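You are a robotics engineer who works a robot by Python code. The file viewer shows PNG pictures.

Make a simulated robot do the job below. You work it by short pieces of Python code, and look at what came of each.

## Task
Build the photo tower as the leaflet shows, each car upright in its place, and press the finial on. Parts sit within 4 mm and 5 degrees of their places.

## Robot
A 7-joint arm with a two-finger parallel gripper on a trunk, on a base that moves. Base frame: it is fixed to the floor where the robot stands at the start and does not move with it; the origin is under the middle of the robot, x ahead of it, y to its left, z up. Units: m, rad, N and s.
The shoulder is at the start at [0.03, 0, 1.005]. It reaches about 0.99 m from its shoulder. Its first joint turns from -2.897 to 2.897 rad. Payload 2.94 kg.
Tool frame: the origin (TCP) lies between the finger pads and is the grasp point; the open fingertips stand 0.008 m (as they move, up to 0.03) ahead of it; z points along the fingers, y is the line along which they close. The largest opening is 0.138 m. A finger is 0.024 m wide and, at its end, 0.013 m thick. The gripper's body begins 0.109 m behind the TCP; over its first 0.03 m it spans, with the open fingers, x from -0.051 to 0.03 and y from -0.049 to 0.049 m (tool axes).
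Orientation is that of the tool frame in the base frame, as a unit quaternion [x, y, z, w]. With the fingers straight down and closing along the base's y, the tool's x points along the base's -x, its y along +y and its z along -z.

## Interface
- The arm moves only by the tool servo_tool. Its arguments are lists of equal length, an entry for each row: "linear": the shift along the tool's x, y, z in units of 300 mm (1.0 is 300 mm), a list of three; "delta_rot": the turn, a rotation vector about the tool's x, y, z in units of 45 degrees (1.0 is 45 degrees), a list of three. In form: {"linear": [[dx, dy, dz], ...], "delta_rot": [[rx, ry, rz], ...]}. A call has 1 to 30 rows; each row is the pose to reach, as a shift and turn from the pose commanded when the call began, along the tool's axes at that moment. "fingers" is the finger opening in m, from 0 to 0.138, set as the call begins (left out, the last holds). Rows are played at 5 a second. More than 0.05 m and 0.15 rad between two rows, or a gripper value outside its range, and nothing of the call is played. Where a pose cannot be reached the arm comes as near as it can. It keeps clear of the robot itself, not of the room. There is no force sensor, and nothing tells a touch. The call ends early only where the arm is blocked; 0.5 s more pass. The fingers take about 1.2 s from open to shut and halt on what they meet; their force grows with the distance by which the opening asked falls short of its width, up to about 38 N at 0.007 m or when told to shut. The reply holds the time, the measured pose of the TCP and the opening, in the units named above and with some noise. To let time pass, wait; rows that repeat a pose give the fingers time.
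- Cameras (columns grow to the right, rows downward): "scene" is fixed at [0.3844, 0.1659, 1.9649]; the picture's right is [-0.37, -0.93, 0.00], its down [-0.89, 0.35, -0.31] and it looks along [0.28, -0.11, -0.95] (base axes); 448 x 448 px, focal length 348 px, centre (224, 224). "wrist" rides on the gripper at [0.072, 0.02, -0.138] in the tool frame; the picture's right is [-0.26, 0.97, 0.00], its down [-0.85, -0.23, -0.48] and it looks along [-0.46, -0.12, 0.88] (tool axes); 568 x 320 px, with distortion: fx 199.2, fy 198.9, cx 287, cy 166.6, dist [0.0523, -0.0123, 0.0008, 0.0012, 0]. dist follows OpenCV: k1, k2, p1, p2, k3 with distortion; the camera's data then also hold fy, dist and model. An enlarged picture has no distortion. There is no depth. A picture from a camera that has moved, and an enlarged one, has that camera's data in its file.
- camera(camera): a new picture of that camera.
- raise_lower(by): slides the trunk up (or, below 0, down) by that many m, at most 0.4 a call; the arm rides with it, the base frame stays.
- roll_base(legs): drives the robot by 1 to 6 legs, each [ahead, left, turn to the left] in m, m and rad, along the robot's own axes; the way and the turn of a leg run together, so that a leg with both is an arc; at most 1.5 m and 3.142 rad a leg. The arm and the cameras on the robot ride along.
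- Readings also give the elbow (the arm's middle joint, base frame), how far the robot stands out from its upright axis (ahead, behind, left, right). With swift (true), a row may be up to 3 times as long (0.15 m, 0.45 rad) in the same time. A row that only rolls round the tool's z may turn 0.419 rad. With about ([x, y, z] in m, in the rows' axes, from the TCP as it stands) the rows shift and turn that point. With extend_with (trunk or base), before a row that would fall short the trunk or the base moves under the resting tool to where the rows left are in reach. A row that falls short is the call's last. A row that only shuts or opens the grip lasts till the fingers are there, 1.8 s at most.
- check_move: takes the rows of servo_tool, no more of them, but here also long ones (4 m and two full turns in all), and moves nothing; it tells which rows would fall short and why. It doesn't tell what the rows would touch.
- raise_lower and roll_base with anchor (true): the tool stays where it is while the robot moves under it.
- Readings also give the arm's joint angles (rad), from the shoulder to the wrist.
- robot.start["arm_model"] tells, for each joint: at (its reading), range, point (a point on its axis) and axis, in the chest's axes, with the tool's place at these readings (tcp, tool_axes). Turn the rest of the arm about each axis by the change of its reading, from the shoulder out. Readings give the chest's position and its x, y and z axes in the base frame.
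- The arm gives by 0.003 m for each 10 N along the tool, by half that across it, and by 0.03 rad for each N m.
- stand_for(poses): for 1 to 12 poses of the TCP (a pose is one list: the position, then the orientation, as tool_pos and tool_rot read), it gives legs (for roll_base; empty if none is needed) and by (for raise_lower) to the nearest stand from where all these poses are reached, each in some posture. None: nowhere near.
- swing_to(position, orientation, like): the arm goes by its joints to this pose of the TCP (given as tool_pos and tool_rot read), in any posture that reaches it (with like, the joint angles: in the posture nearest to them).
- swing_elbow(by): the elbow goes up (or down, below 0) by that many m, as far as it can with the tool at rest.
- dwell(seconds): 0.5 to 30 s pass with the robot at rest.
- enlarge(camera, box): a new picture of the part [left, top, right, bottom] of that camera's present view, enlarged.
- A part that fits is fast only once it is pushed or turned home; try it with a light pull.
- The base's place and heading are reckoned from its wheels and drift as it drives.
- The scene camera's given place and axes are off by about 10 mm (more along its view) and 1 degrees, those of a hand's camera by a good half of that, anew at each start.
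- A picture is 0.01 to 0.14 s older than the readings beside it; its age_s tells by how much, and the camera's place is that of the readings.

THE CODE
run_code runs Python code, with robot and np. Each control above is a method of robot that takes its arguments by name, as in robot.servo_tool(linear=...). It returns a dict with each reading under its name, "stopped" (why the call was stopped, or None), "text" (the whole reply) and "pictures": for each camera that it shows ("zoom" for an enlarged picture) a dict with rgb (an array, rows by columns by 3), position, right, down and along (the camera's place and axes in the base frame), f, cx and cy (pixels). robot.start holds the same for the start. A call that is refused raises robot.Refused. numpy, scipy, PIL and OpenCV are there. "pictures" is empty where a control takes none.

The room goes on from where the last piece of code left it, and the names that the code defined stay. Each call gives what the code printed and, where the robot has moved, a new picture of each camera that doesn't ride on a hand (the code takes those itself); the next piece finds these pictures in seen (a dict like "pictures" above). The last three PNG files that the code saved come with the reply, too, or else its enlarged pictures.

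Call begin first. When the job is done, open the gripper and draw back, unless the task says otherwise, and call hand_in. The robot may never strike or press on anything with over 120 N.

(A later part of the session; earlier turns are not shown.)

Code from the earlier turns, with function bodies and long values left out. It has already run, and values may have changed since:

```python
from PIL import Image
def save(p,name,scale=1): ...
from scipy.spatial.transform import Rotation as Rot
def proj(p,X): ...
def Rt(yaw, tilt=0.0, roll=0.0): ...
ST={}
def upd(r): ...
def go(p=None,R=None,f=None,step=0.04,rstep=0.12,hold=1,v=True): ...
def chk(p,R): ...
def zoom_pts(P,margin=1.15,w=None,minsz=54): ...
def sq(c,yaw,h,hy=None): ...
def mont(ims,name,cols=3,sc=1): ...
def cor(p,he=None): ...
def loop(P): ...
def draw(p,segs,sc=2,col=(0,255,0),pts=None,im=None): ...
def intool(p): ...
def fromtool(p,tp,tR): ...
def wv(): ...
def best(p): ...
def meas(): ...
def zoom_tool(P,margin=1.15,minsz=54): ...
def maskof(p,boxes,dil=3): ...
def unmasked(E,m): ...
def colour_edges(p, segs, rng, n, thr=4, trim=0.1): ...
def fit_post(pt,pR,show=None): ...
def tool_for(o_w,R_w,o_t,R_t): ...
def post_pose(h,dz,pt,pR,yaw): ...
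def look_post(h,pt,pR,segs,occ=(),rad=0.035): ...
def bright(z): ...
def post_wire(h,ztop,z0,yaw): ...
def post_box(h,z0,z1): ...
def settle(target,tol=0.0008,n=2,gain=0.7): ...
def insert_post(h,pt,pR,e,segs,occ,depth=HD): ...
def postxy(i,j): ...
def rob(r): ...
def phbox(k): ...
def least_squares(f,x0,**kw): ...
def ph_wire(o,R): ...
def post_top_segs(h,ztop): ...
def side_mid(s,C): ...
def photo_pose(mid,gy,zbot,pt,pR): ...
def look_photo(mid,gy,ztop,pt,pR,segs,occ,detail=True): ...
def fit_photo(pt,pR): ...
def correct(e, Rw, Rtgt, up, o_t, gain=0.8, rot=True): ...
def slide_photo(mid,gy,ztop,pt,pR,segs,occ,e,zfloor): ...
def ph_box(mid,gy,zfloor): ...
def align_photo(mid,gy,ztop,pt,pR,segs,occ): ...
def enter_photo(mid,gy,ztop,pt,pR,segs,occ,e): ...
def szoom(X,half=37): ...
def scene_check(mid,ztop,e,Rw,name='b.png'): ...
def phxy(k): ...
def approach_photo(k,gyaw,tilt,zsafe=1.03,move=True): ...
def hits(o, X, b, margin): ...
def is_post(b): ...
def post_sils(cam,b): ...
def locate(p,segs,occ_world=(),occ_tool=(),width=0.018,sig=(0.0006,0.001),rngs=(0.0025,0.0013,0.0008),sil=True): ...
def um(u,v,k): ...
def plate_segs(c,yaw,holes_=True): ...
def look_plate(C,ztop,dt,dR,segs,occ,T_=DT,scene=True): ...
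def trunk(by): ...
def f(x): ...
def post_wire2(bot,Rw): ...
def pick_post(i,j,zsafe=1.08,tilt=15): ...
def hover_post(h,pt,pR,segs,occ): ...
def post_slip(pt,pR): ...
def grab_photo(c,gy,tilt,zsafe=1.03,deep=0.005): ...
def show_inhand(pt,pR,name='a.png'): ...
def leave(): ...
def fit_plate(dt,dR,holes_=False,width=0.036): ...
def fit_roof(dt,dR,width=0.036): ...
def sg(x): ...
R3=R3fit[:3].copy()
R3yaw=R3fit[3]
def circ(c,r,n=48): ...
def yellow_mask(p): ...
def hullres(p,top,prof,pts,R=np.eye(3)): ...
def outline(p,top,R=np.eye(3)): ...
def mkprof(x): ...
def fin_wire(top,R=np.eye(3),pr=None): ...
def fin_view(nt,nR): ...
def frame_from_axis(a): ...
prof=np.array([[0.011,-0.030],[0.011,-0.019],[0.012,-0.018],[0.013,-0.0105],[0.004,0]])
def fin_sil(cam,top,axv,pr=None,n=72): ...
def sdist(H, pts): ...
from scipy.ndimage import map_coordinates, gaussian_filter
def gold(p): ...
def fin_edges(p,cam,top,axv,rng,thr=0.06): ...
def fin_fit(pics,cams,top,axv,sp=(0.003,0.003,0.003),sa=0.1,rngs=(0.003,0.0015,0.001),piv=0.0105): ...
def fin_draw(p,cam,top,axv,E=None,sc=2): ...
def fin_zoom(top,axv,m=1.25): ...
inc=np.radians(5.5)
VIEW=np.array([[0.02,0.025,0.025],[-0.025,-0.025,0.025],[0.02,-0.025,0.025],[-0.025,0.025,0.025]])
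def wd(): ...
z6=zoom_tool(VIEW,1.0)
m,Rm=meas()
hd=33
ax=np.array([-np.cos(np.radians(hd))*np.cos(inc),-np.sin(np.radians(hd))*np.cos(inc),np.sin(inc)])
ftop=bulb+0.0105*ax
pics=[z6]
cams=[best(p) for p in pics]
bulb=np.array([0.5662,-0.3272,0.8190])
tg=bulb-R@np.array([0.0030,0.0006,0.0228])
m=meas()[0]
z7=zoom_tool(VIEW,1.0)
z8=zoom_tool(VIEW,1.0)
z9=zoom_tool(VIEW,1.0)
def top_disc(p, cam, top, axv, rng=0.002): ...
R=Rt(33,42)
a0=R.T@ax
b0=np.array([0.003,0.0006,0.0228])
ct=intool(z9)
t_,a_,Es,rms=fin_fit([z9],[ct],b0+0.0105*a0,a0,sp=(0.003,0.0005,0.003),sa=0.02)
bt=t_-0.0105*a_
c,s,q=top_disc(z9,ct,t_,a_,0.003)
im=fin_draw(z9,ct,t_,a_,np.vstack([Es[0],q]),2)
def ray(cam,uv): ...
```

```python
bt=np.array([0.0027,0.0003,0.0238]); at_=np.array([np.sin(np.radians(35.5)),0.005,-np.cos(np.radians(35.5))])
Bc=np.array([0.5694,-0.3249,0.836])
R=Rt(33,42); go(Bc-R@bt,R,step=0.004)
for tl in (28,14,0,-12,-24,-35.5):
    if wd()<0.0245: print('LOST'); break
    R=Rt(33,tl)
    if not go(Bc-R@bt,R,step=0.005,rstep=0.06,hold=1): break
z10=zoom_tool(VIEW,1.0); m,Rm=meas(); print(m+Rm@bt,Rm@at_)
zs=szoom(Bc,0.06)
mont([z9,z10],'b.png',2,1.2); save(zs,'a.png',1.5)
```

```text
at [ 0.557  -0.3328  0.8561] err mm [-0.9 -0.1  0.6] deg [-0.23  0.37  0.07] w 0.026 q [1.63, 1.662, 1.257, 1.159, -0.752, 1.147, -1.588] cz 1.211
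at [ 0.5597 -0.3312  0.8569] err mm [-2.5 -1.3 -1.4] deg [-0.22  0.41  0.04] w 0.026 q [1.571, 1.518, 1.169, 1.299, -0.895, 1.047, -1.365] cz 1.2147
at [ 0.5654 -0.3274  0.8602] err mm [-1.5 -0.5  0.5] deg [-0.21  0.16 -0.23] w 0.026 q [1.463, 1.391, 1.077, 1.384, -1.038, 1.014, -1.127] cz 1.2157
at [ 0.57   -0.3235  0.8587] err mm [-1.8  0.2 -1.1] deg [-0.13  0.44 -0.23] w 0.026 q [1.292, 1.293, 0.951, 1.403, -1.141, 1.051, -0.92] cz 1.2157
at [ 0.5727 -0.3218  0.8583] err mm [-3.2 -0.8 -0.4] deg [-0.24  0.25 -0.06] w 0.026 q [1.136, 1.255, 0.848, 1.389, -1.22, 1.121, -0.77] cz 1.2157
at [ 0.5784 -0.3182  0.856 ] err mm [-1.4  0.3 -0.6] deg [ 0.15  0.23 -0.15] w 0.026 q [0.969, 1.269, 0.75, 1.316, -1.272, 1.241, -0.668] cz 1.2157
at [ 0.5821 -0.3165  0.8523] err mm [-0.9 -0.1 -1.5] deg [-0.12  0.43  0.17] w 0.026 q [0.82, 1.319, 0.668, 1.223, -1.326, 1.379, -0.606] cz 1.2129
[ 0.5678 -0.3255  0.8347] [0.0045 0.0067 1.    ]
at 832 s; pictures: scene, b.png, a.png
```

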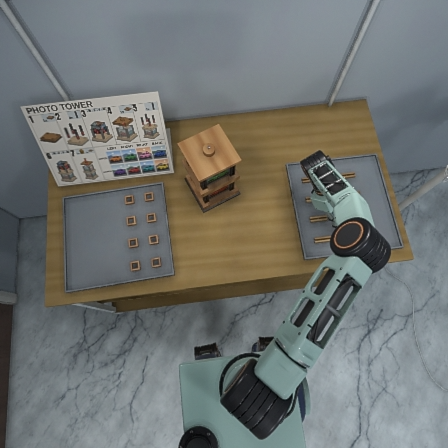

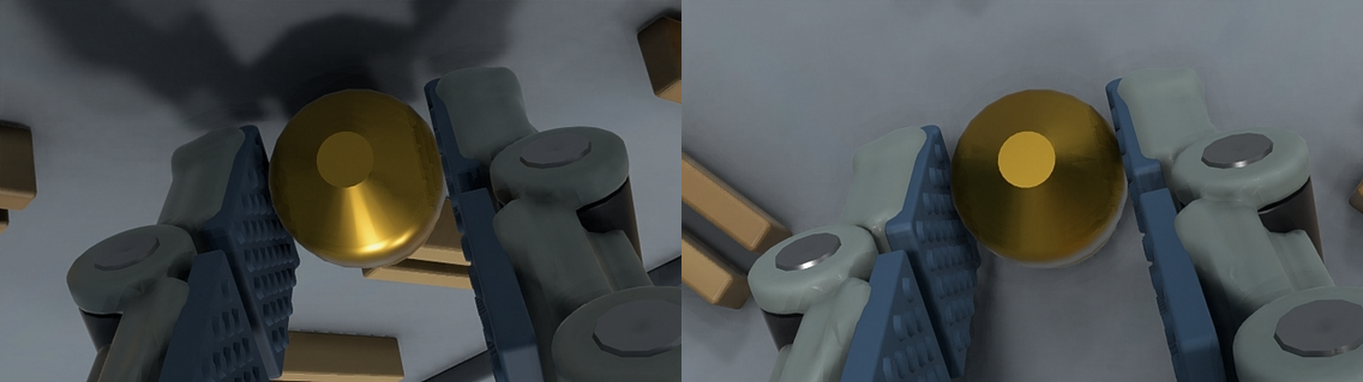

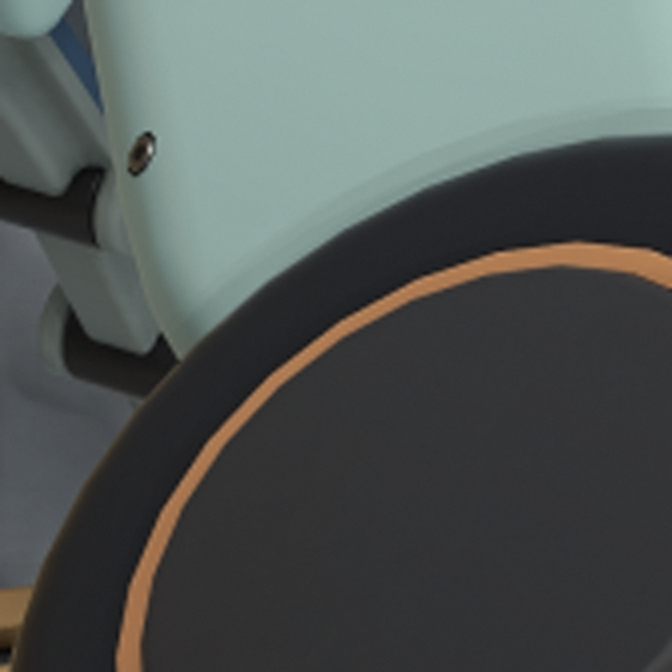

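```python
def m3():
    ms=[meas() for _ in range(3)]; return np.mean([m[0] for m in ms],0),ms[-1][1]
go(ST['cp']-[0,0,0.005],step=0.0025,hold=1,v=False)
for k in range(7):
    m,Rm=m3(); cb=(ST['cp']+ST['cR']@bt)[2]; mb=(m+Rm@bt)[2]; print(round(cb,4),round(mb,4),round((mb-cb)*1000,1),wd())
    if mb-cb>0.0015 or cb<0.8215: break
    go(ST['cp']-[0,0,0.0015],step=0.0025,hold=1,v=False)
z11=zoom_tool(VIEW,1.0)
mont([z10,z11],'b.png',2,1.2)
```

```text
0.831 0.8311 0.1 0.026
0.8295 0.8294 -0.1 0.026
0.828 0.8281 0.1 0.026
0.8265 0.8266 0.1 0.026
0.825 0.8251 0.1 0.026
0.8235 0.825 1.5 0.026
at 835 s; pictures: scene, b.png
```

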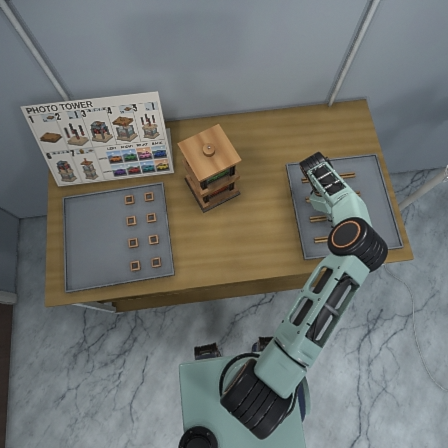

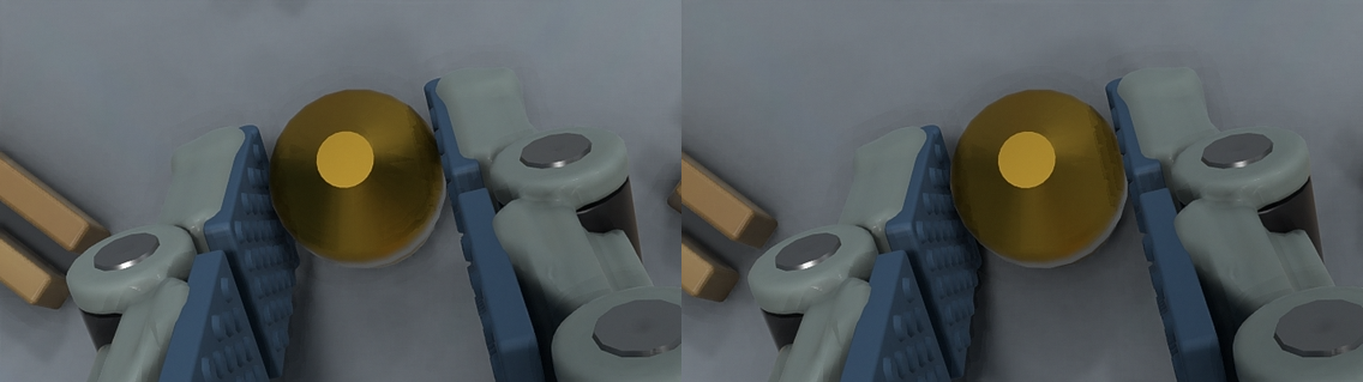

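```python
go(ST['cp']+[0,0,0.0008],hold=1,v=False)
go(f=0.038,hold=5)
z12=zoom_tool(VIEW,1.0); m,Rm=m3(); Bc=m+Rm@bt; print(Bc)
UP=np.array([0,0,1.]); ftop=np.r_[Bc[:2],0.8355]
pics=[z12]
for tl in (-18,0,15,30):
    R=Rt(33,tl); go(np.r_[Bc[:2]+[0.001,0.0003],0.826]-R@np.array([0.001,0.0006,0.023]),R,step=0.005,rstep=0.08,hold=2)
    pics.append(fin_zoom(ftop,UP,1.3))
mont([z11]+pics,'b.png',3,0.8)
```

```text
at [ 0.5828 -0.3173  0.841 ] err mm [-0.2 -0.9 -1.1] deg [-0.25  0.62 -0.06] w 0.0382 q [0.81, 1.342, 0.656, 1.203, -1.33, 1.368, -0.604] cz 1.2129
[ 0.569  -0.3264  0.8239]
at [ 0.5764 -0.3226  0.8482] err mm [-0.7 -0.4  0.6] deg [-0.4   0.37  0.11] w 0.0382 q [1.047, 1.276, 0.794, 1.346, -1.269, 1.171, -0.71] cz 1.2155
at [ 0.5699 -0.3277  0.8491] err mm [-1.2 -1.6  0.1] deg [-0.25  0.04  0.13] w 0.0382 q [1.285, 1.304, 0.929, 1.391, -1.136, 1.021, -0.934] cz 1.2155
at [ 0.5644 -0.3312  0.8482] err mm [-1.7 -1.9 -0.3] deg [-0.3   0.17  0.01] w 0.0382 q [1.456, 1.408, 1.056, 1.36, -1.016, 0.998, -1.166] cz 1.2146
at [ 0.5592 -0.3325  0.8456] err mm [-2.2 -0.1 -0.8] deg [-0.24  0.44  0.17] w 0.0382 q [1.573, 1.553, 1.168, 1.262, -0.874, 1.049, -1.415] cz 1.2146
at 843 s; pictures: scene, b.png
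```

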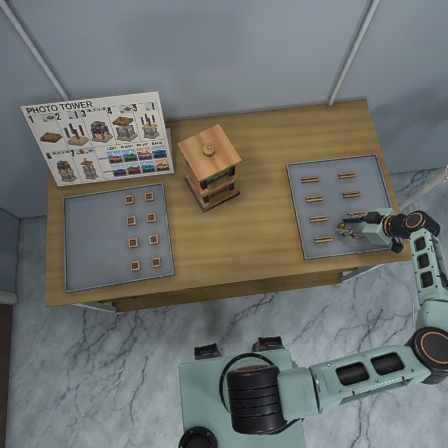

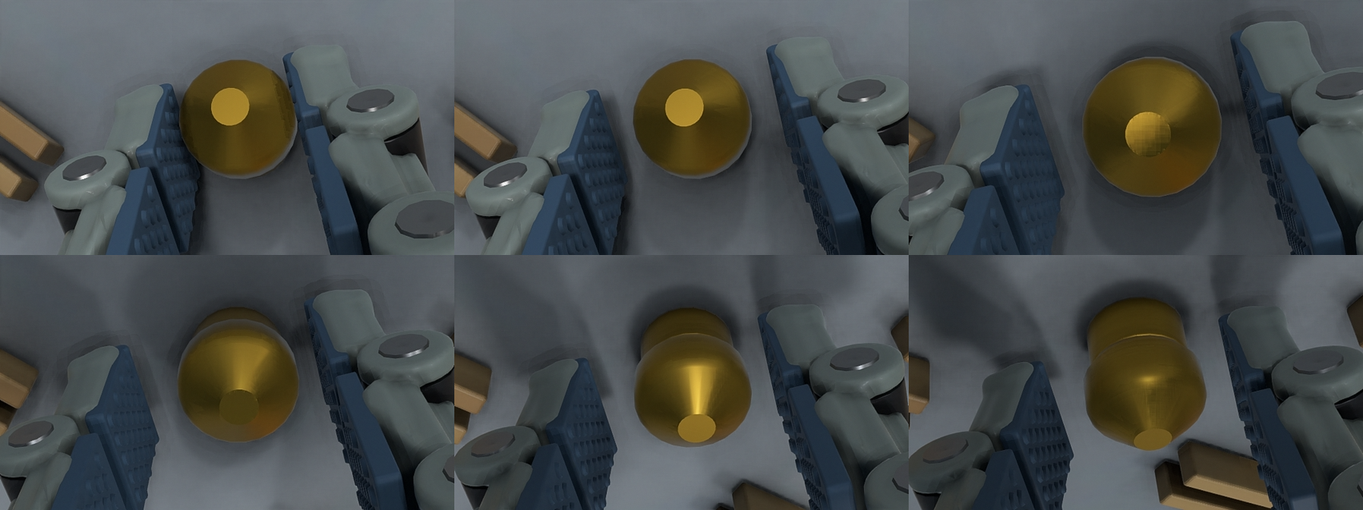

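```python
cams=[best(p) for p in pics]
def mkprof(y): return [(y[0],-y[7]),(y[0],y[1]),(y[2],y[1]+1e-5),(y[3],y[4]),(y[5],y[6]),(0.004,0.0)]
y0=np.array([0.011,-0.019,0.0115,0.013,-0.013,0.0115,-0.008,0.030])
prof_old=prof; ppm=[c['f']/np.linalg.norm(ftop-c['position']) for c in cams]
x=np.r_[ftop,y0,np.zeros(3*len(pics))]
discs=None
for it,rg in enumerate((0.003,0.0015,0.001)):
    prof=mkprof(x[3:11])
    Es=[fin_edges(p,c,x[:3]+x[11+3*i:14+3*i],UP,max(2,rg*k),thr=0.04) for i,(p,c,k) in enumerate(zip(pics,cams,ppm))]
    if it!=2: discs=[top_disc(p,c,x[:3]+x[11+3*i:14+3*i],UP,0.002 if it==0 else 0.001)[0] for i,(p,c) in enumerate(zip(pics,cams))]
    def f(x):
        pr=mkprof(x[3:11]); r=[]
        for i,(c,E,k) in enumerate(zip(cams,Es,ppm)):
            t=x[:3]+x[11+3*i:14+3*i]
            r.append(rob(sdist(fin_sil(c,t,UP,pr),E)/k/0.00015)*np.sqrt(15/len(E)))
            r.append(rob((proj(c,t[None])[0]-discs[i])/k/0.0001))
        return np.r_[np.concatenate(r),x[11:]/0.0005,(x[3:11]-y0)/0.002]
    x=least_squares(f,x,x_scale=1e-3).x
prof=mkprof(x[3:11]); print(x[:3],np.array(prof)*1000,(x[11:]*1000).reshape(-1,3))
mont([fin_draw(p,c,x[:3]+x[11+3*i:14+3*i],UP,np.vstack([E,discs[i]]),1)[:,130:440] for i,(p,c,E) in enumerate(zip(pics,cams,Es))],'b.png',3,1.45)
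```

```text
[ 0.5692 -0.3257  0.8354] [[ 10.7001 -29.5467]
 [ 10.7001 -18.0301]
 [ 11.7644 -18.0201]
 [ 12.7685 -10.275 ]
 [ 11.9577  -7.3948]
 [  4.       0.    ]] [[ 0.0807 -0.6663 -0.3004]
 [ 0.4203 -0.0855  0.2162]
 [-0.1988  0.0511  0.1872]
 [ 0.0382  0.298   0.2934]
 [-0.3402  0.403  -0.3962]]
at 843 s; pictures: b.png
```

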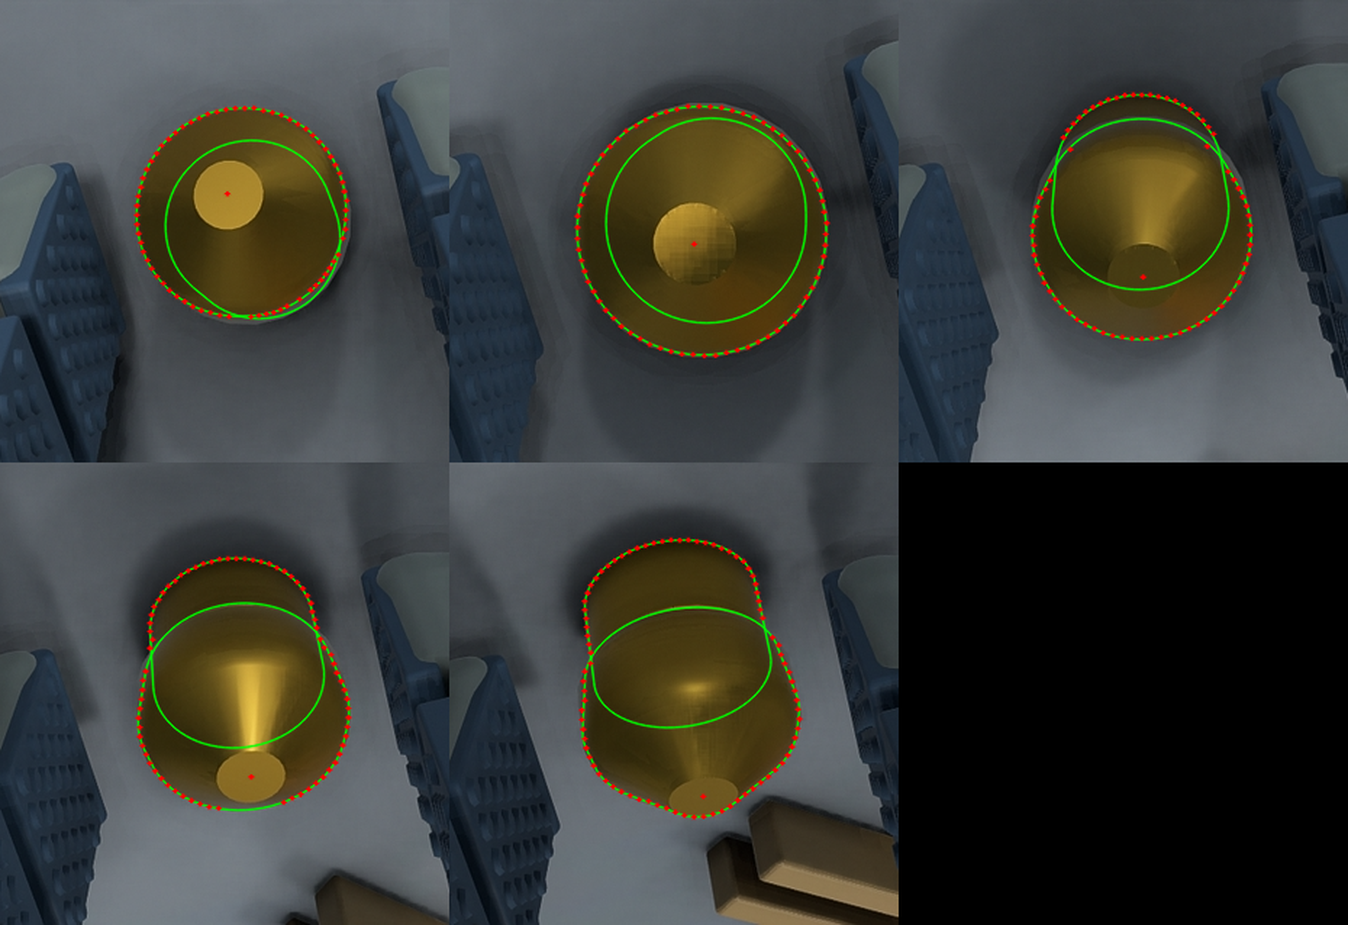

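```python
ftop=x[:3].copy(); Bc=ftop-[0,0,0.0105]
R=Rt(33,15); go(Bc+[0.001,0.0005,0]-R@np.array([0.001,0.0004,0.022]),R,step=0.005,rstep=0.08,hold=1,v=False)
R=Rt(33,5); tg=Bc-R@np.array([0.0,0.0004,0.0147]); print(tg)
go(tg+[0.001,0.0007,0.005],R,step=0.004,rstep=0.06,hold=2)
m,Rm=m3(); go(ST['cp']+(tg-m),R,step=0.002,hold=2); m,Rm=m3(); print((m-tg)*1000)
za=zoom_tool(VIEW-[0,0,0.006],1.0)
t_,a_,Es,rms=fin_fit([za],[intool(za)],Rm.T@(ftop-m),Rm.T@UP,sp=(0.002,0.002,0.0005),sa=0.002)
print('bulb in tool',t_-0.0105*a_,a_,rms)
mont([za,fin_draw(za,intool(za),t_,a_,Es[0],1)],'b.png',2,1.2)
```

```text
[ 0.5683 -0.3267  0.8395]
at [ 0.5684 -0.3259  0.8446] err mm [-0.9  0.1  0.1] deg [-0.36  0.23  0.02] w 0.0382 q [1.34, 1.319, 0.962, 1.396, -1.087, 1.0, -1.005] cz 1.2097
at [ 0.5673 -0.3269  0.8382] err mm [-2.3 -0.9 -0.9] deg [-0.25  0.26  0.02] w 0.0382 q [1.337, 1.328, 0.953, 1.395, -1.093, 0.99, -1.002] cz 1.2097
[-0.8288  0.0465 -0.9998]
bulb in tool [-0.0004 -0.0003  0.0137] [-0.0798 -0.0007 -0.9968] [np.float64(0.14691922704541036)]
at 846 s; pictures: scene, b.png
```

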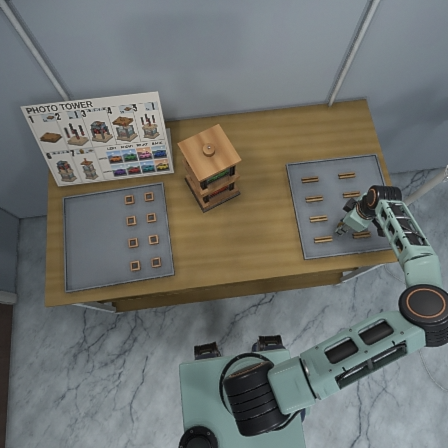

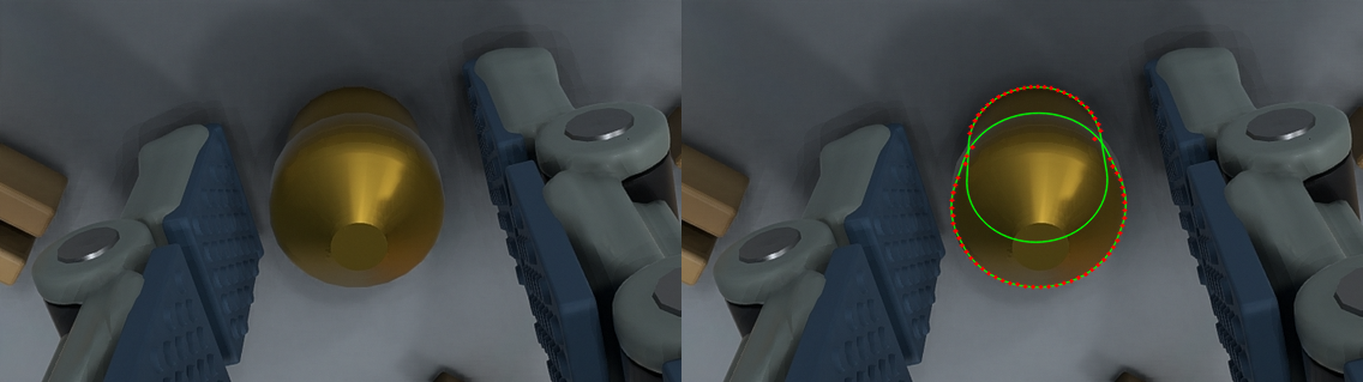

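```python
go(ST['cp']+[0.0003,-0.0003,0.001],f=0.031,hold=3); print((m3()[0]-tg)*1000)
go(f=0.022,hold=5)
m,Rm=m3(); mg,Rmg=m.copy(),Rm.copy(); print((m-tg)*1000)
VF=VIEW-[0,0,0.006]
zb=zoom_tool(VF,1.0)
go(ST['cp']+[0,0,0.008],step=0.002,hold=2)
zc=zoom_tool(VF,1.0)
upd(robot.dwell(seconds=5))
zd=zoom_tool(VF,1.0)
ims=[]
for z_ in (zb,zc,zd):
    t_,a_,Es,rms=fin_fit([z_],[intool(z_)],Rmg.T@(ftop-mg),Rmg.T@UP,sp=(0.002,0.002,0.0003),sa=0.03)
    print('bulb in tool',(t_-0.0105*a_)*1000,a_,rms); ims.append(fin_draw(z_,intool(z_),t_,a_,Es[0],1))
print(wd(),Rmg.T@UP)
mont(ims+[zd],'b.png',2,1.2)
```

```text
at [ 0.569  -0.3257  0.8385] err mm [-0.9  0.6 -1.6] deg [-0.25  0.26  0.02] w 0.0314 q [1.335, 1.328, 0.955, 1.391, -1.091, 0.991, -1.004] cz 1.2097
[-0.1238  0.4253 -0.2101]
at [ 0.5689 -0.3252  0.84  ] err mm [-1.   1.1 -0.1] deg [-0.25  0.26  0.02] w 0.0255 q [1.335, 1.326, 0.955, 1.391, -1.089, 0.993, -1.004] cz 1.2097
[0.1054 0.5978 0.8713]
at [ 0.5691 -0.3275  0.8468] err mm [-0.8 -1.2 -1.3] deg [-0.25  0.26  0.02] w 0.0255 q [1.339, 1.314, 0.96, 1.395, -1.08, 1.002, -1.007] cz 1.2097
bulb in tool [-0.2786  0.1605 15.4562] [-0.0934 -0.0114 -0.9956] [np.float64(0.23732751986855824)]
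bulb in tool [-0.2802  0.1466 15.4607] [-0.0917 -0.0092 -0.9957] [np.float64(0.22326083570276845)]
bulb in tool [-0.2329  0.141  15.4416] [-0.09   -0.01   -0.9959] [np.float64(0.24557003246447567)]
0.0255 [-0.0801 -0.001  -0.9968]
at 855 s; pictures: scene, b.png
```

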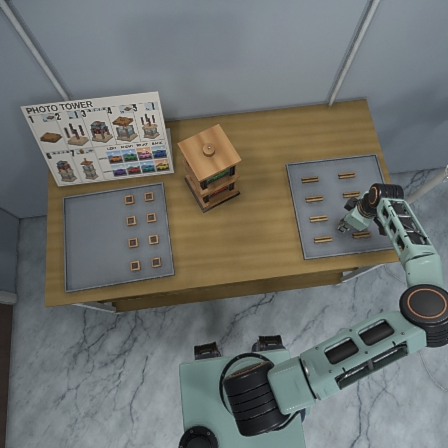

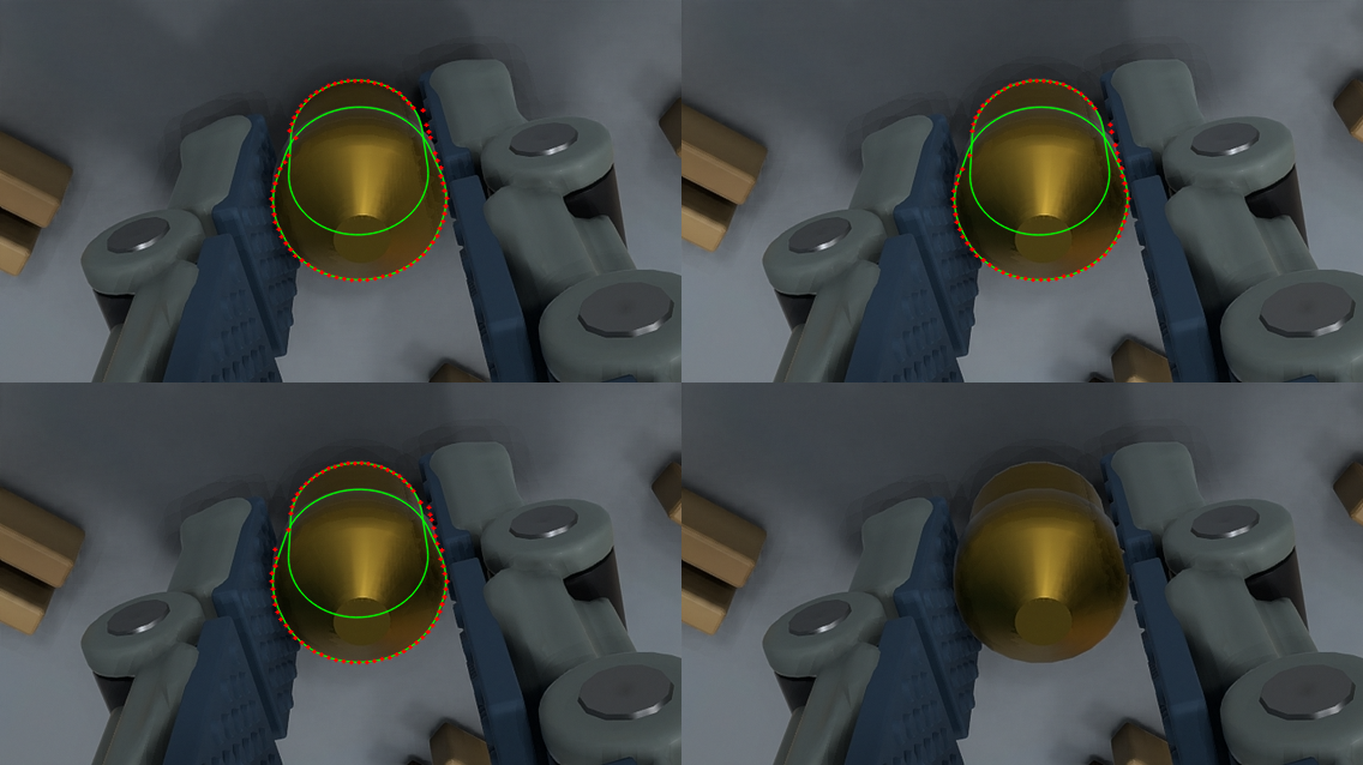

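```python
def fin_inhand(z_,t0,a0,sa=0.02,sz=0.0003):
    ct=intool(z_); k=ct['f']/np.linalg.norm(t0-ct['position'])
    t_,a_,Es,rms=fin_fit([z_],[ct],t0,a0,sp=(0.002,0.002,sz),sa=sa,rngs=(0.002,0.001))
    c,s,q=top_disc(z_,ct,t_,a_,0.001); E=Es[0]; Fr=frame_from_axis(a0); c0=t0-0.0105*a0
    def mk(x):
        a=a0+Fr[:,0]*x[3]+Fr[:,1]*x[4]; a=a/np.linalg.norm(a); return c0+x[:3]+0.0105*a,a
    f=lambda x:np.r_[rob(sdist(fin_sil(ct,*mk(x)),E)/k/0.00015)*np.sqrt(15/len(E)),(proj(ct,mk(x)[0][None])[0]-c)/k/0.00015,x[:3]/np.array([0.002,0.002,sz]),x[3:]/sa]
    x=least_squares(f,np.zeros(5),x_scale=[1e-3]*3+[0.03]*2).x
    return (*mk(x),np.vstack([E,q]))
a0=Rmg.T@UP; t0=np.array([-0.00025,0.00015,0.0151])+0.0105*a0
res=[fin_inhand(z_,t0,a0) for z_ in (zb,zc,zd)]
for r_ in res: print(r_[0]*1000,r_[1],(r_[0]-0.02955*r_[1])*1000)
tH=np.mean([r_[0] for r_ in res],0); aH=np.mean([r_[1] for r_ in res],0); aH/=np.linalg.norm(aH); fH=tH-0.0298*aH
def up_R(R):
    a=R@aH; v=np.cross(a,UP); return Rot.from_rotvec(v).as_matrix()@R
RF=up_R(Rt(7,5)); PIN=R3+[0,0,0.028]
pF=lambda h:PIN+[0,0,h]-RF@fH
print(pF(0.03),chk(pF(0.03),RF),chk(pF(-0.02),RF))
way=[([0.60,-0.315,0.868],Rt(30,5)),([0.72,-0.26,0.88],Rt(20,5)),([0.79,-0.17,1.0],Rt(12,5)),([0.82,-0.11,1.145],RF),(pF(0.03),RF)]
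for p_,R_ in way:
    if wd()<0.024: print('LOST'); break
    if not go(p_,R_,step=0.012,rstep=0.06): break
ze=zoom_tool(VF,1.0); w=wv()
mont([zd,ze],'b.png',2,1.2); save(w,'a.png',2)
```

```text
[-1.0123  0.1474  4.5383] [-0.0907 -0.0075 -0.9959] [ 1.6674  0.3681 33.9657]
[-0.9684  0.1641  4.5158] [-0.0891 -0.0058 -0.996 ] [ 1.664   0.3365 33.9478]
[-0.8943  0.1408  4.4889] [-0.0866 -0.0065 -0.9962] [ 1.6639  0.3331 33.9273]
[0.8768 0.0298 1.1442] every row is in reach every row is in reach
at [ 0.5996 -0.3156  0.8668] err mm [-0.4 -0.6 -1.2] deg [-0.27  0.42  0.16] w 0.0255 q [1.278, 1.281, 0.967, 1.382, -1.049, 1.019, -0.92] cz 1.2097
at [ 0.7178 -0.2618  0.8789] err mm [-2.2 -1.8 -1.1] deg [-0.08  0.1  -0.06] w 0.0255 q [1.007, 1.299, 0.963, 1.227, -1.016, 1.059, -0.602] cz 1.2068
at [ 0.7883 -0.1704  0.9974] err mm [-1.7 -0.4 -2.6] deg [-0.21  0.25  0.05] w 0.0255 q [0.85, 1.112, 1.033, 1.246, -0.913, 1.196, -0.3] cz 1.2087
at [ 0.8201 -0.1088  1.1421] err mm [ 0.1  1.2 -2.9] deg [0.05 0.18 0.22] w 0.0255 q [0.724, 0.941, 1.11, 1.103, -0.801, 1.431, -0.175] cz 1.2091
at [0.8766 0.0308 1.141 ] err mm [-0.2  1.  -3.2] deg [0.05 0.18 0.22] w 0.0255 q [0.45, 0.951, 1.084, 1.065, -0.815, 1.435, 0.059] cz 1.2104
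at 869 s; pictures: scene, b.png, a.png
```

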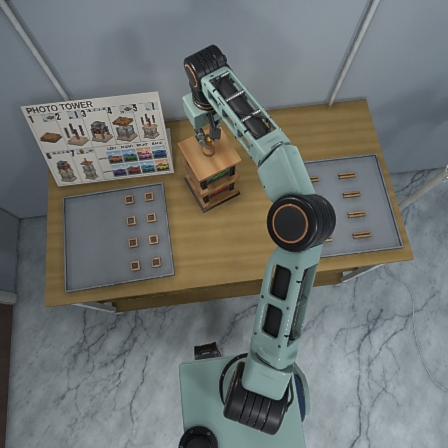

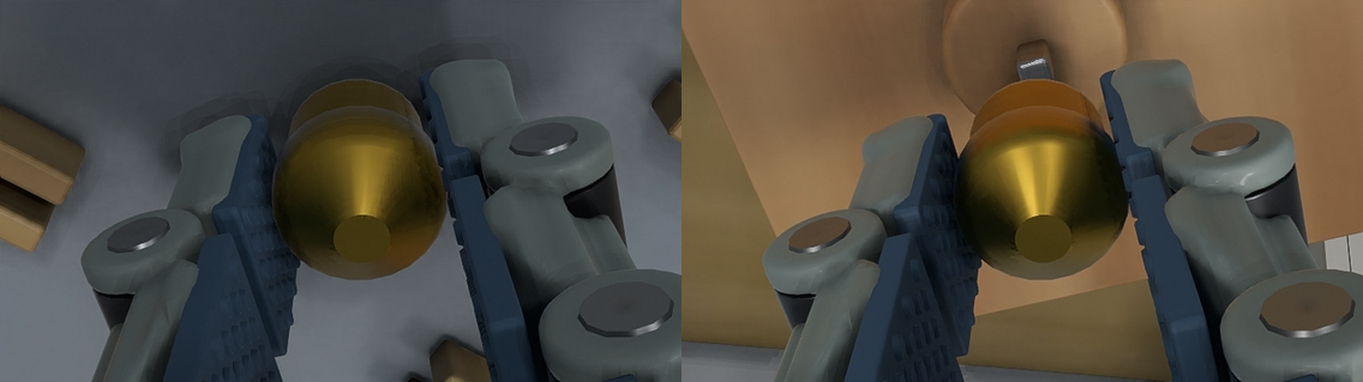

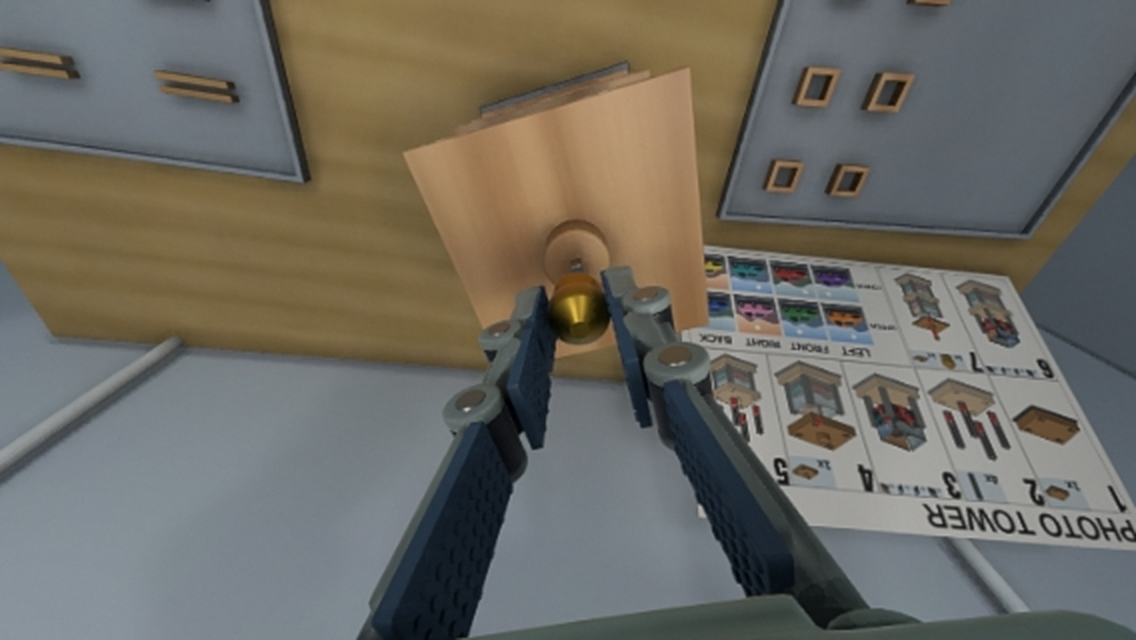

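```python
SEG=plate_segs(R3,R3yaw,False)
def roof_loc():
    zr=zoom_pts(np.array(SEG).reshape(-1,3),1.08)
    L=locate(zr,SEG,width=0.026)
    return zr,L
def pin_wire(c=None):
    c=R3 if c is None else c
    a=np.array(sq(c+[0,0,0.016],R3yaw,0.003)); b=np.array(sq(c+[0,0,0.028],R3yaw,0.003))
    return loop(a)+loop(b)+[(u,v) for u,v in zip(a,b)]+loop(circ(c+[0,0,0.016],0.018,48))+loop(circ(c,0.018,48))
def cam_from(z_,L): return cor(fromtool(z_,L['p'],L['R']))
zr,L=roof_loc(); print(L['rms'],L['d']*1000,len(L['E']))
foot=L['p']+L['R']@fH; print('foot - pin top (mm)',(foot-PIN)*1000,L['R']@aH)
zp=zoom_pts(np.r_[sq(R3,0,0.02),sq(R3+[0,0,0.06],0,0.012)],1.0)
im1=draw(L['cam'],SEG+pin_wire(),sc=2)
c2=cam_from(zp,L); im2=draw(c2,pin_wire()+loop(circ(foot,0.0107,32)),sc=2)
Image.fromarray(im1).save('a.png'); Image.fromarray(im2).save('b.png'); save(zp,'c.png',2)
```

```text
0.15528203316817213 [-0.0891 -0.2718  0.4997 -0.096  -0.0233 -0.2753] 106
foot - pin top (mm) [-0.5662 -0.1461 27.2053] [ 0.0045 -0.0008  1.    ]
at 869 s; pictures: a.png, b.png, c.png
```

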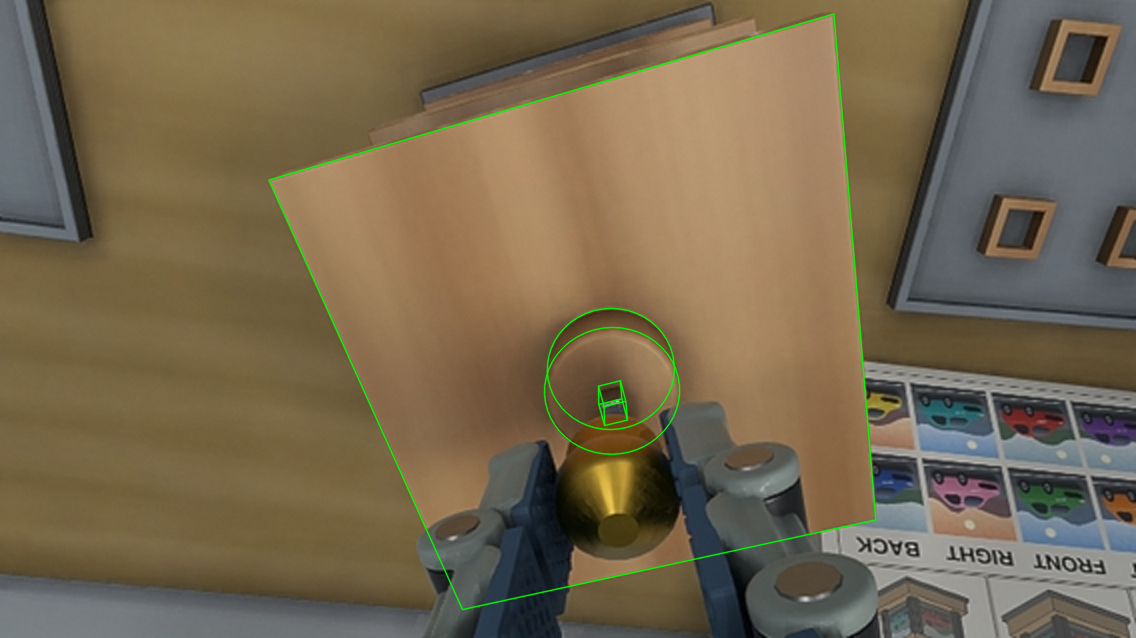

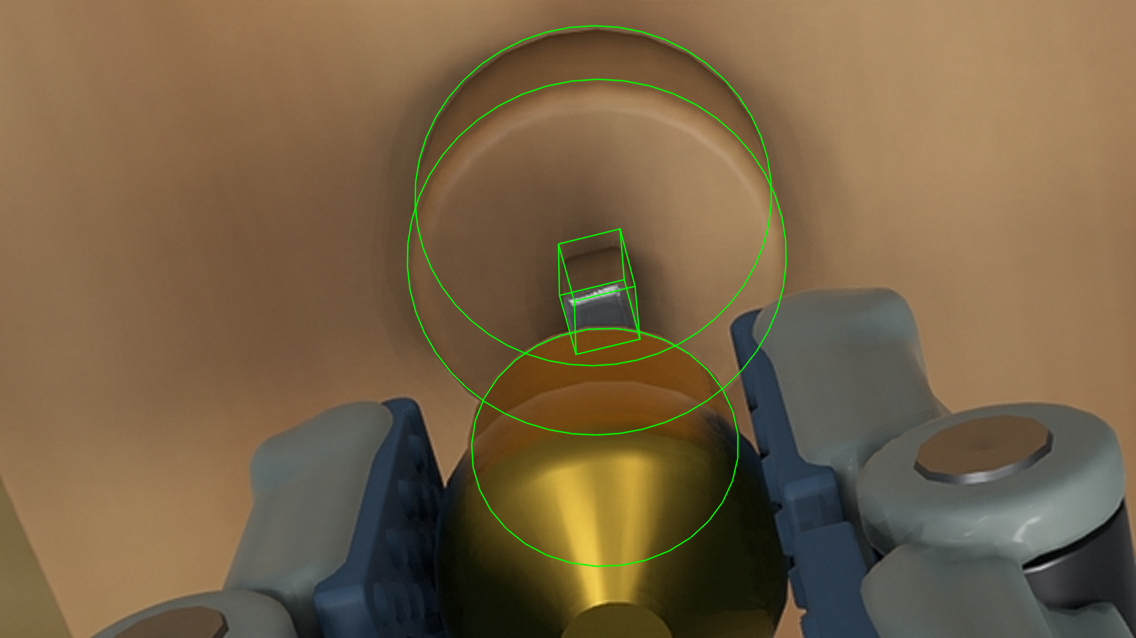

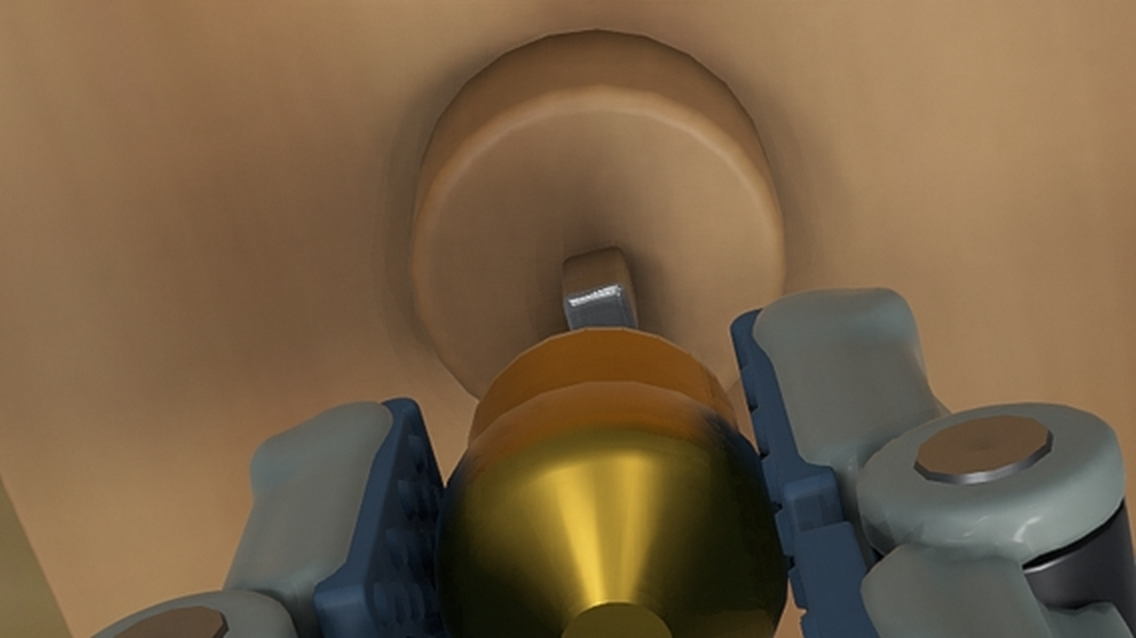

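```python
def state(n=1,v=True):
    es=[]
    for k in range(n):
        zr,L=roof_loc(); es.append(L['p']+L['R']@fH-PIN)
    e=np.mean(es,0); c=ST['cp']+ST['cR']@fH-PIN
    if v: print('foot-pin',(e*1000).round(2),'cmd',(c*1000).round(2),'lag',round((e-c)[2]*1000,2),'axis',(L['R']@aH)[:2].round(4),'rms',round(L['rms'],2),'w',wd())
    return e,L
e,L=state()
go(ST['cp']-np.r_[e[:2]*0.7,e[2]-0.013],step=0.004,hold=2,v=False); e,L=state()
go(ST['cp']-np.r_[e[:2]*0.7,e[2]-0.007],step=0.003,hold=2,v=False); e,L=state(2)
for k in range(4):
    if np.linalg.norm(e[:2])<0.00025: break
    go(ST['cp']-np.r_[e[:2]*0.7,0],step=0.003,hold=2,v=False); e,L=state(2)
zp=zoom_pts(np.r_[sq(R3,0,0.02),sq(R3+[0,0,0.06],0,0.012)],1.0)
im2=draw(cam_from(zp,L),pin_wire()+loop(circ(L['p']+L['R']@fH,0.0107,32)),sc=1)
mont([zp,im2],'b.png',2,1.2)
```

```text
foot-pin [-0.57 -0.14 27.21] cmd [-0.  0. 30.] lag -2.79 axis [ 0.0045 -0.0008] rms 0.16 w 0.0255
foot-pin [ 0.98 -0.19 12.28] cmd [ 0.4   0.1  15.79] lag -3.51 axis [ 0.0041 -0.0018] rms 0.17 w 0.0255
foot-pin [-0.37 -0.49  7.13] cmd [-0.29  0.23 10.51] lag -3.38 axis [ 0.005 -0.001] rms 0.13 w 0.0255
foot-pin [-0.3  -0.43  7.26] cmd [-0.03  0.58 10.51] lag -3.25 axis [ 0.0048 -0.001 ] rms 0.13 w 0.0255
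foot-pin [-0.27 -0.42  8.11] cmd [ 0.18  0.88 10.51] lag -2.4 axis [ 0.0044 -0.0005] rms 0.14 w 0.0255
foot-pin [0.12 0.48 7.83] cmd [ 0.37  1.17 10.51] lag -2.68 axis [ 0.0031 -0.0009] rms 0.15 w 0.0255
foot-pin [-0.15 -0.56  7.61] cmd [ 0.29  0.84 10.51] lag -2.9 axis [ 0.0044 -0.0017] rms 0.14 w 0.0255
at 874 s; pictures: scene, b.png
```

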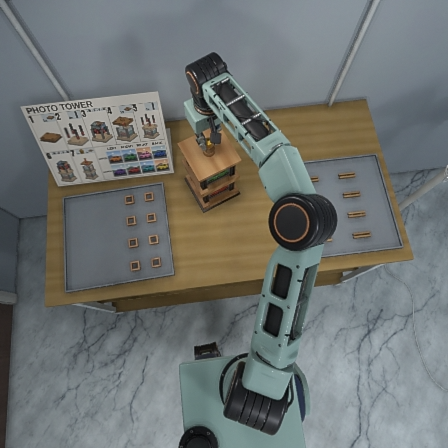

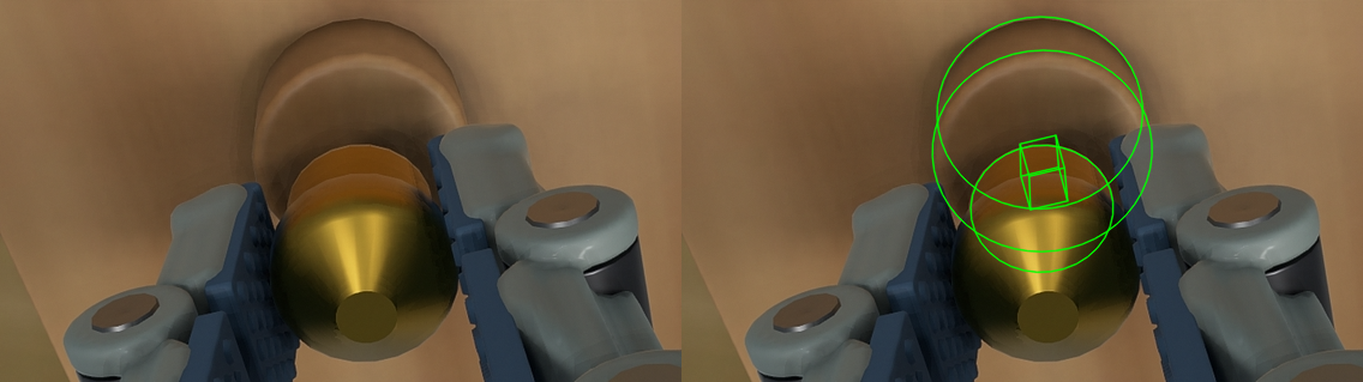

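```python
LAG0=-0.0029
log=[]
for k in range(14):
    go(ST['cp']-np.r_[e[:2]*0.35,0.0015],step=0.003,hold=1,v=False); e,L=state()
    c=ST['cp']+ST['cR']@fH-PIN; log.append((e.copy(),c.copy()))
    if (e-c)[2]-LAG0>0.0018: print('stall'); break
zp=zoom_pts(np.r_[sq(R3,0,0.02),sq(R3+[0,0,0.06],0,0.012)],1.0)
im2=draw(cam_from(zp,L),pin_wire()+loop(circ(L['p']+L['R']@fH,0.0107,32)),sc=1)
mont([zp,im2],'b.png',2,1.2)
```

```text
foot-pin [-0.65 -0.28  6.82] cmd [0.35 1.03 9.01] lag -2.19 axis [ 0.004  -0.0007] rms 0.17 w 0.0255
foot-pin [-0.04  0.73  5.09] cmd [0.57 1.13 7.51] lag -2.42 axis [ 0.003  -0.0023] rms 0.15 w 0.0255
foot-pin [0.03 0.87 3.75] cmd [0.59 0.88 6.01] lag -2.26 axis [ 0.0036 -0.0033] rms 0.17 w 0.0255
foot-pin [0.14 0.85 2.39] cmd [0.58 0.57 4.51] lag -2.12 axis [ 0.0051 -0.0021] rms 0.17 w 0.0255
foot-pin [-0.36 -0.1   1.23] cmd [0.53 0.28 3.01] lag -1.78 axis [ 0.0045 -0.0016] rms 0.13 w 0.0255
foot-pin [-0.38 -0.03 -0.28] cmd [0.65 0.31 1.51] lag -1.79 axis [ 0.0039 -0.0004] rms 0.14 w 0.0255
foot-pin [-0.35 -0.04 -1.76] cmd [0.79 0.32 0.01] lag -1.77 axis [ 0.0028 -0.0006] rms 0.15 w 0.0255
foot-pin [-0.24 -0.12 -3.11] cmd [ 0.91  0.34 -1.49] lag -1.62 axis [ 0.003  -0.0002] rms 0.16 w 0.0255
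foot-pin [-0.05 -0.24 -5.42] cmd [ 1.    0.38 -2.99] lag -2.43 axis [ 0.005  -0.0001] rms 0.16 w 0.0255
foot-pin [ 0.37  0.23 -6.57] cmd [ 1.01  0.46 -4.49] lag -2.08 axis [ 0.0036 -0.0007] rms 0.14 w 0.0255
foot-pin [ 0.01 -0.19 -7.77] cmd [ 0.88  0.38 -5.99] lag -1.78 axis [ 0.0046 -0.0018] rms 0.12 w 0.0255
foot-pin [-0.07  0.21 -9.21] cmd [ 0.88  0.45 -7.49] lag -1.72 axis [ 0.0034 -0.0021] rms 0.15 w 0.0255
foot-pin [-0.07  0.23 -9.2 ] cmd [ 0.9   0.37 -8.99] lag -0.21 axis [ 0.0024 -0.002 ] rms 0.14 w 0.0255
stall
at 882 s; pictures: scene, b.png
```

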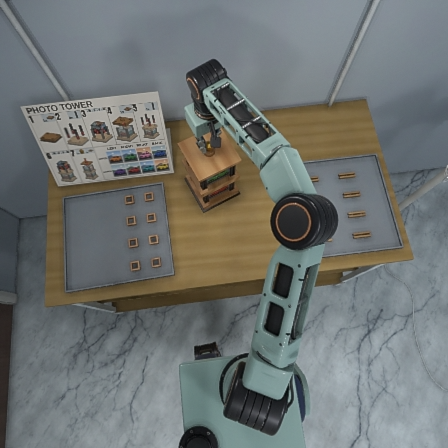

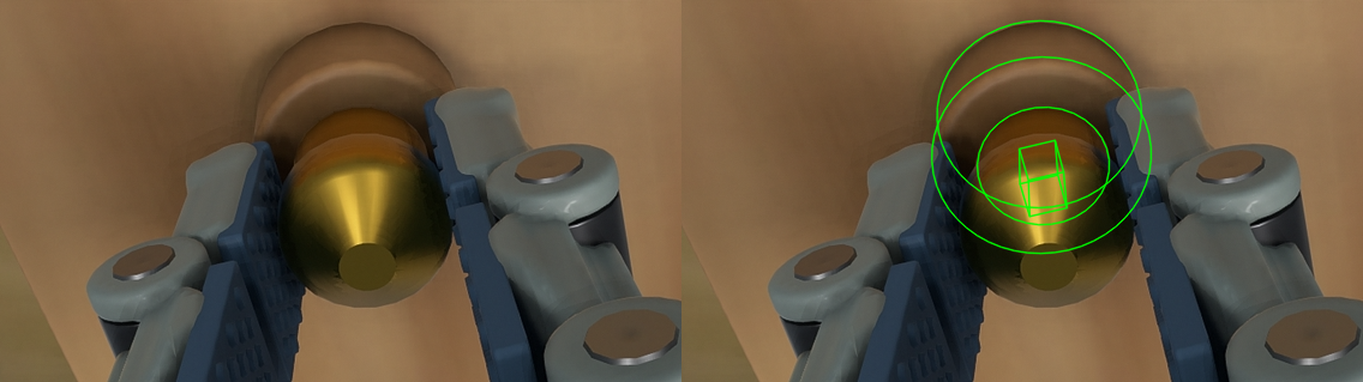

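```python
def fin_now():
    z_=zoom_tool(VF,1.0); ct=intool(z_); c,s,q=top_disc(z_,ct,tH,aH,0.002); k=ct['f']/np.linalg.norm(tH-ct['position'])
    return z_,(c-proj(ct,tH[None])[0])/k*1000
z_a,d_=fin_now(); print('disc shift',d_)
for k in range(5):
    go(ST['cp']-np.r_[0,0,0.0015],step=0.003,hold=2,v=False); e,L=state()
    z_b,d_=fin_now(); print('   disc shift',d_.round(2))
mont([z_a,z_b],'b.png',2,1.2)
```

```text
disc shift [0.0913 0.068 ]
foot-pin [-0.    0.25 -9.32] cmd [  0.9    0.37 -10.49] lag 1.17 axis [ 0.0011 -0.0021] rms 0.18 w 0.0255
   disc shift [0.09 0.07]
foot-pin [ 0.    0.24 -9.39] cmd [  0.9    0.37 -11.99] lag 2.6 axis [ 0.0008 -0.0022] rms 0.18 w 0.0255
   disc shift [0.09 0.07]
foot-pin [ 0.03  0.16 -9.38] cmd [  0.9    0.37 -13.49] lag 4.11 axis [-0.0014 -0.0005] rms 0.15 w 0.0255
   disc shift [0.01 0.15]
foot-pin [ 0.07  0.12 -9.34] cmd [  0.9    0.37 -14.99] lag 5.65 axis [-0.0029  0.0006] rms 0.13 w 0.0255
   disc shift [0.09 0.24]
foot-pin [  0.1    0.06 -10.21] cmd [  0.9    0.37 -16.49] lag 6.28 axis [-0.0029 -0.0016] rms 0.12 w 0.0255
   disc shift [0.09 0.74]
at 885 s; pictures: scene, b.png
```

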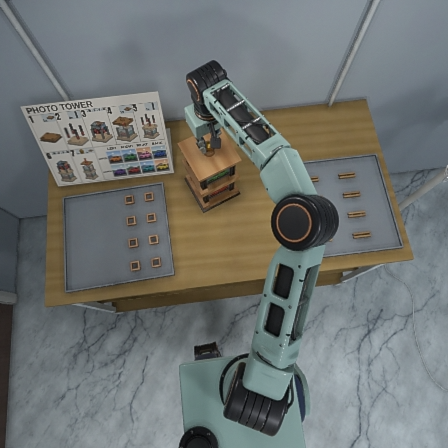

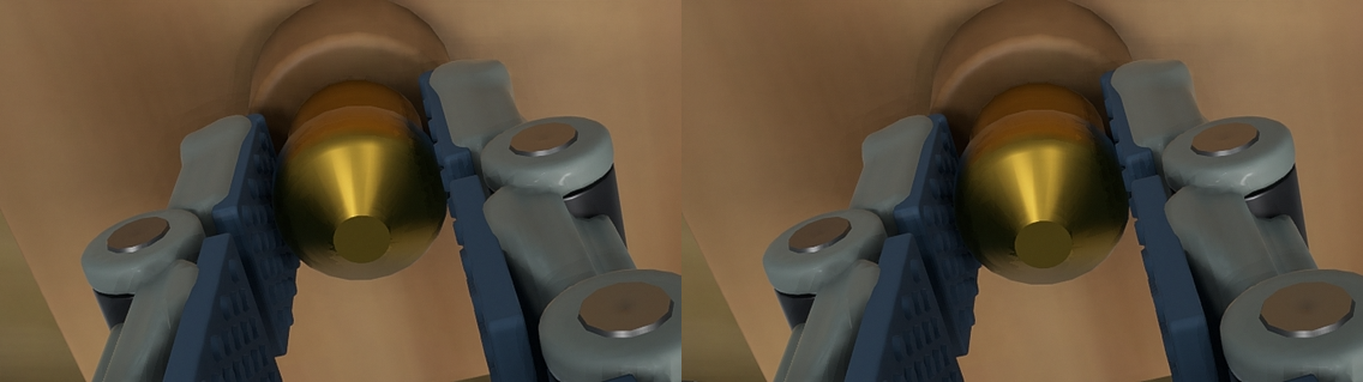

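```python
def both():
    e,L=state(v=False); m,Rm=m3(); a=(m+Rm@fH-PIN); c=ST['cp']+ST['cR']@fH-PIN
    z_,d_=fin_now()
    print('vision',(e*1000).round(2),'arm z',round(a[2]*1000,2),'cmd z',round(c[2]*1000,2),'disc',d_.round(2),'w',wd()); return z_
both()
go(ST['cp']+[0,0,0.007],step=0.002,hold=2,v=False); z_a=both()
ims=[z_a]
for k in range(3):
    go(ST['cp']+[0,0,0.001],step=0.002,hold=2,v=False); ims.append(both())
mont(ims,'b.png',2,1.2)
```

```text
vision [  0.1    0.05 -10.22] arm z -10.12 cmd z -16.49 disc [0.09 0.74] w 0.0255
vision [ -0.04   0.07 -10.45] arm z -10.48 cmd z -9.49 disc [0.09 0.74] w 0.0255
vision [ -0.04   0.07 -10.45] arm z -10.44 cmd z -8.49 disc [0.09 0.74] w 0.0255
vision [ -0.03   0.05 -10.4 ] arm z -10.37 cmd z -7.49 disc [0.09 0.74] w 0.0255
vision [ -0.02   0.05 -10.41] arm z -10.27 cmd z -6.49 disc [0.09 0.74] w 0.0255
at 889 s; pictures: scene, b.png
```

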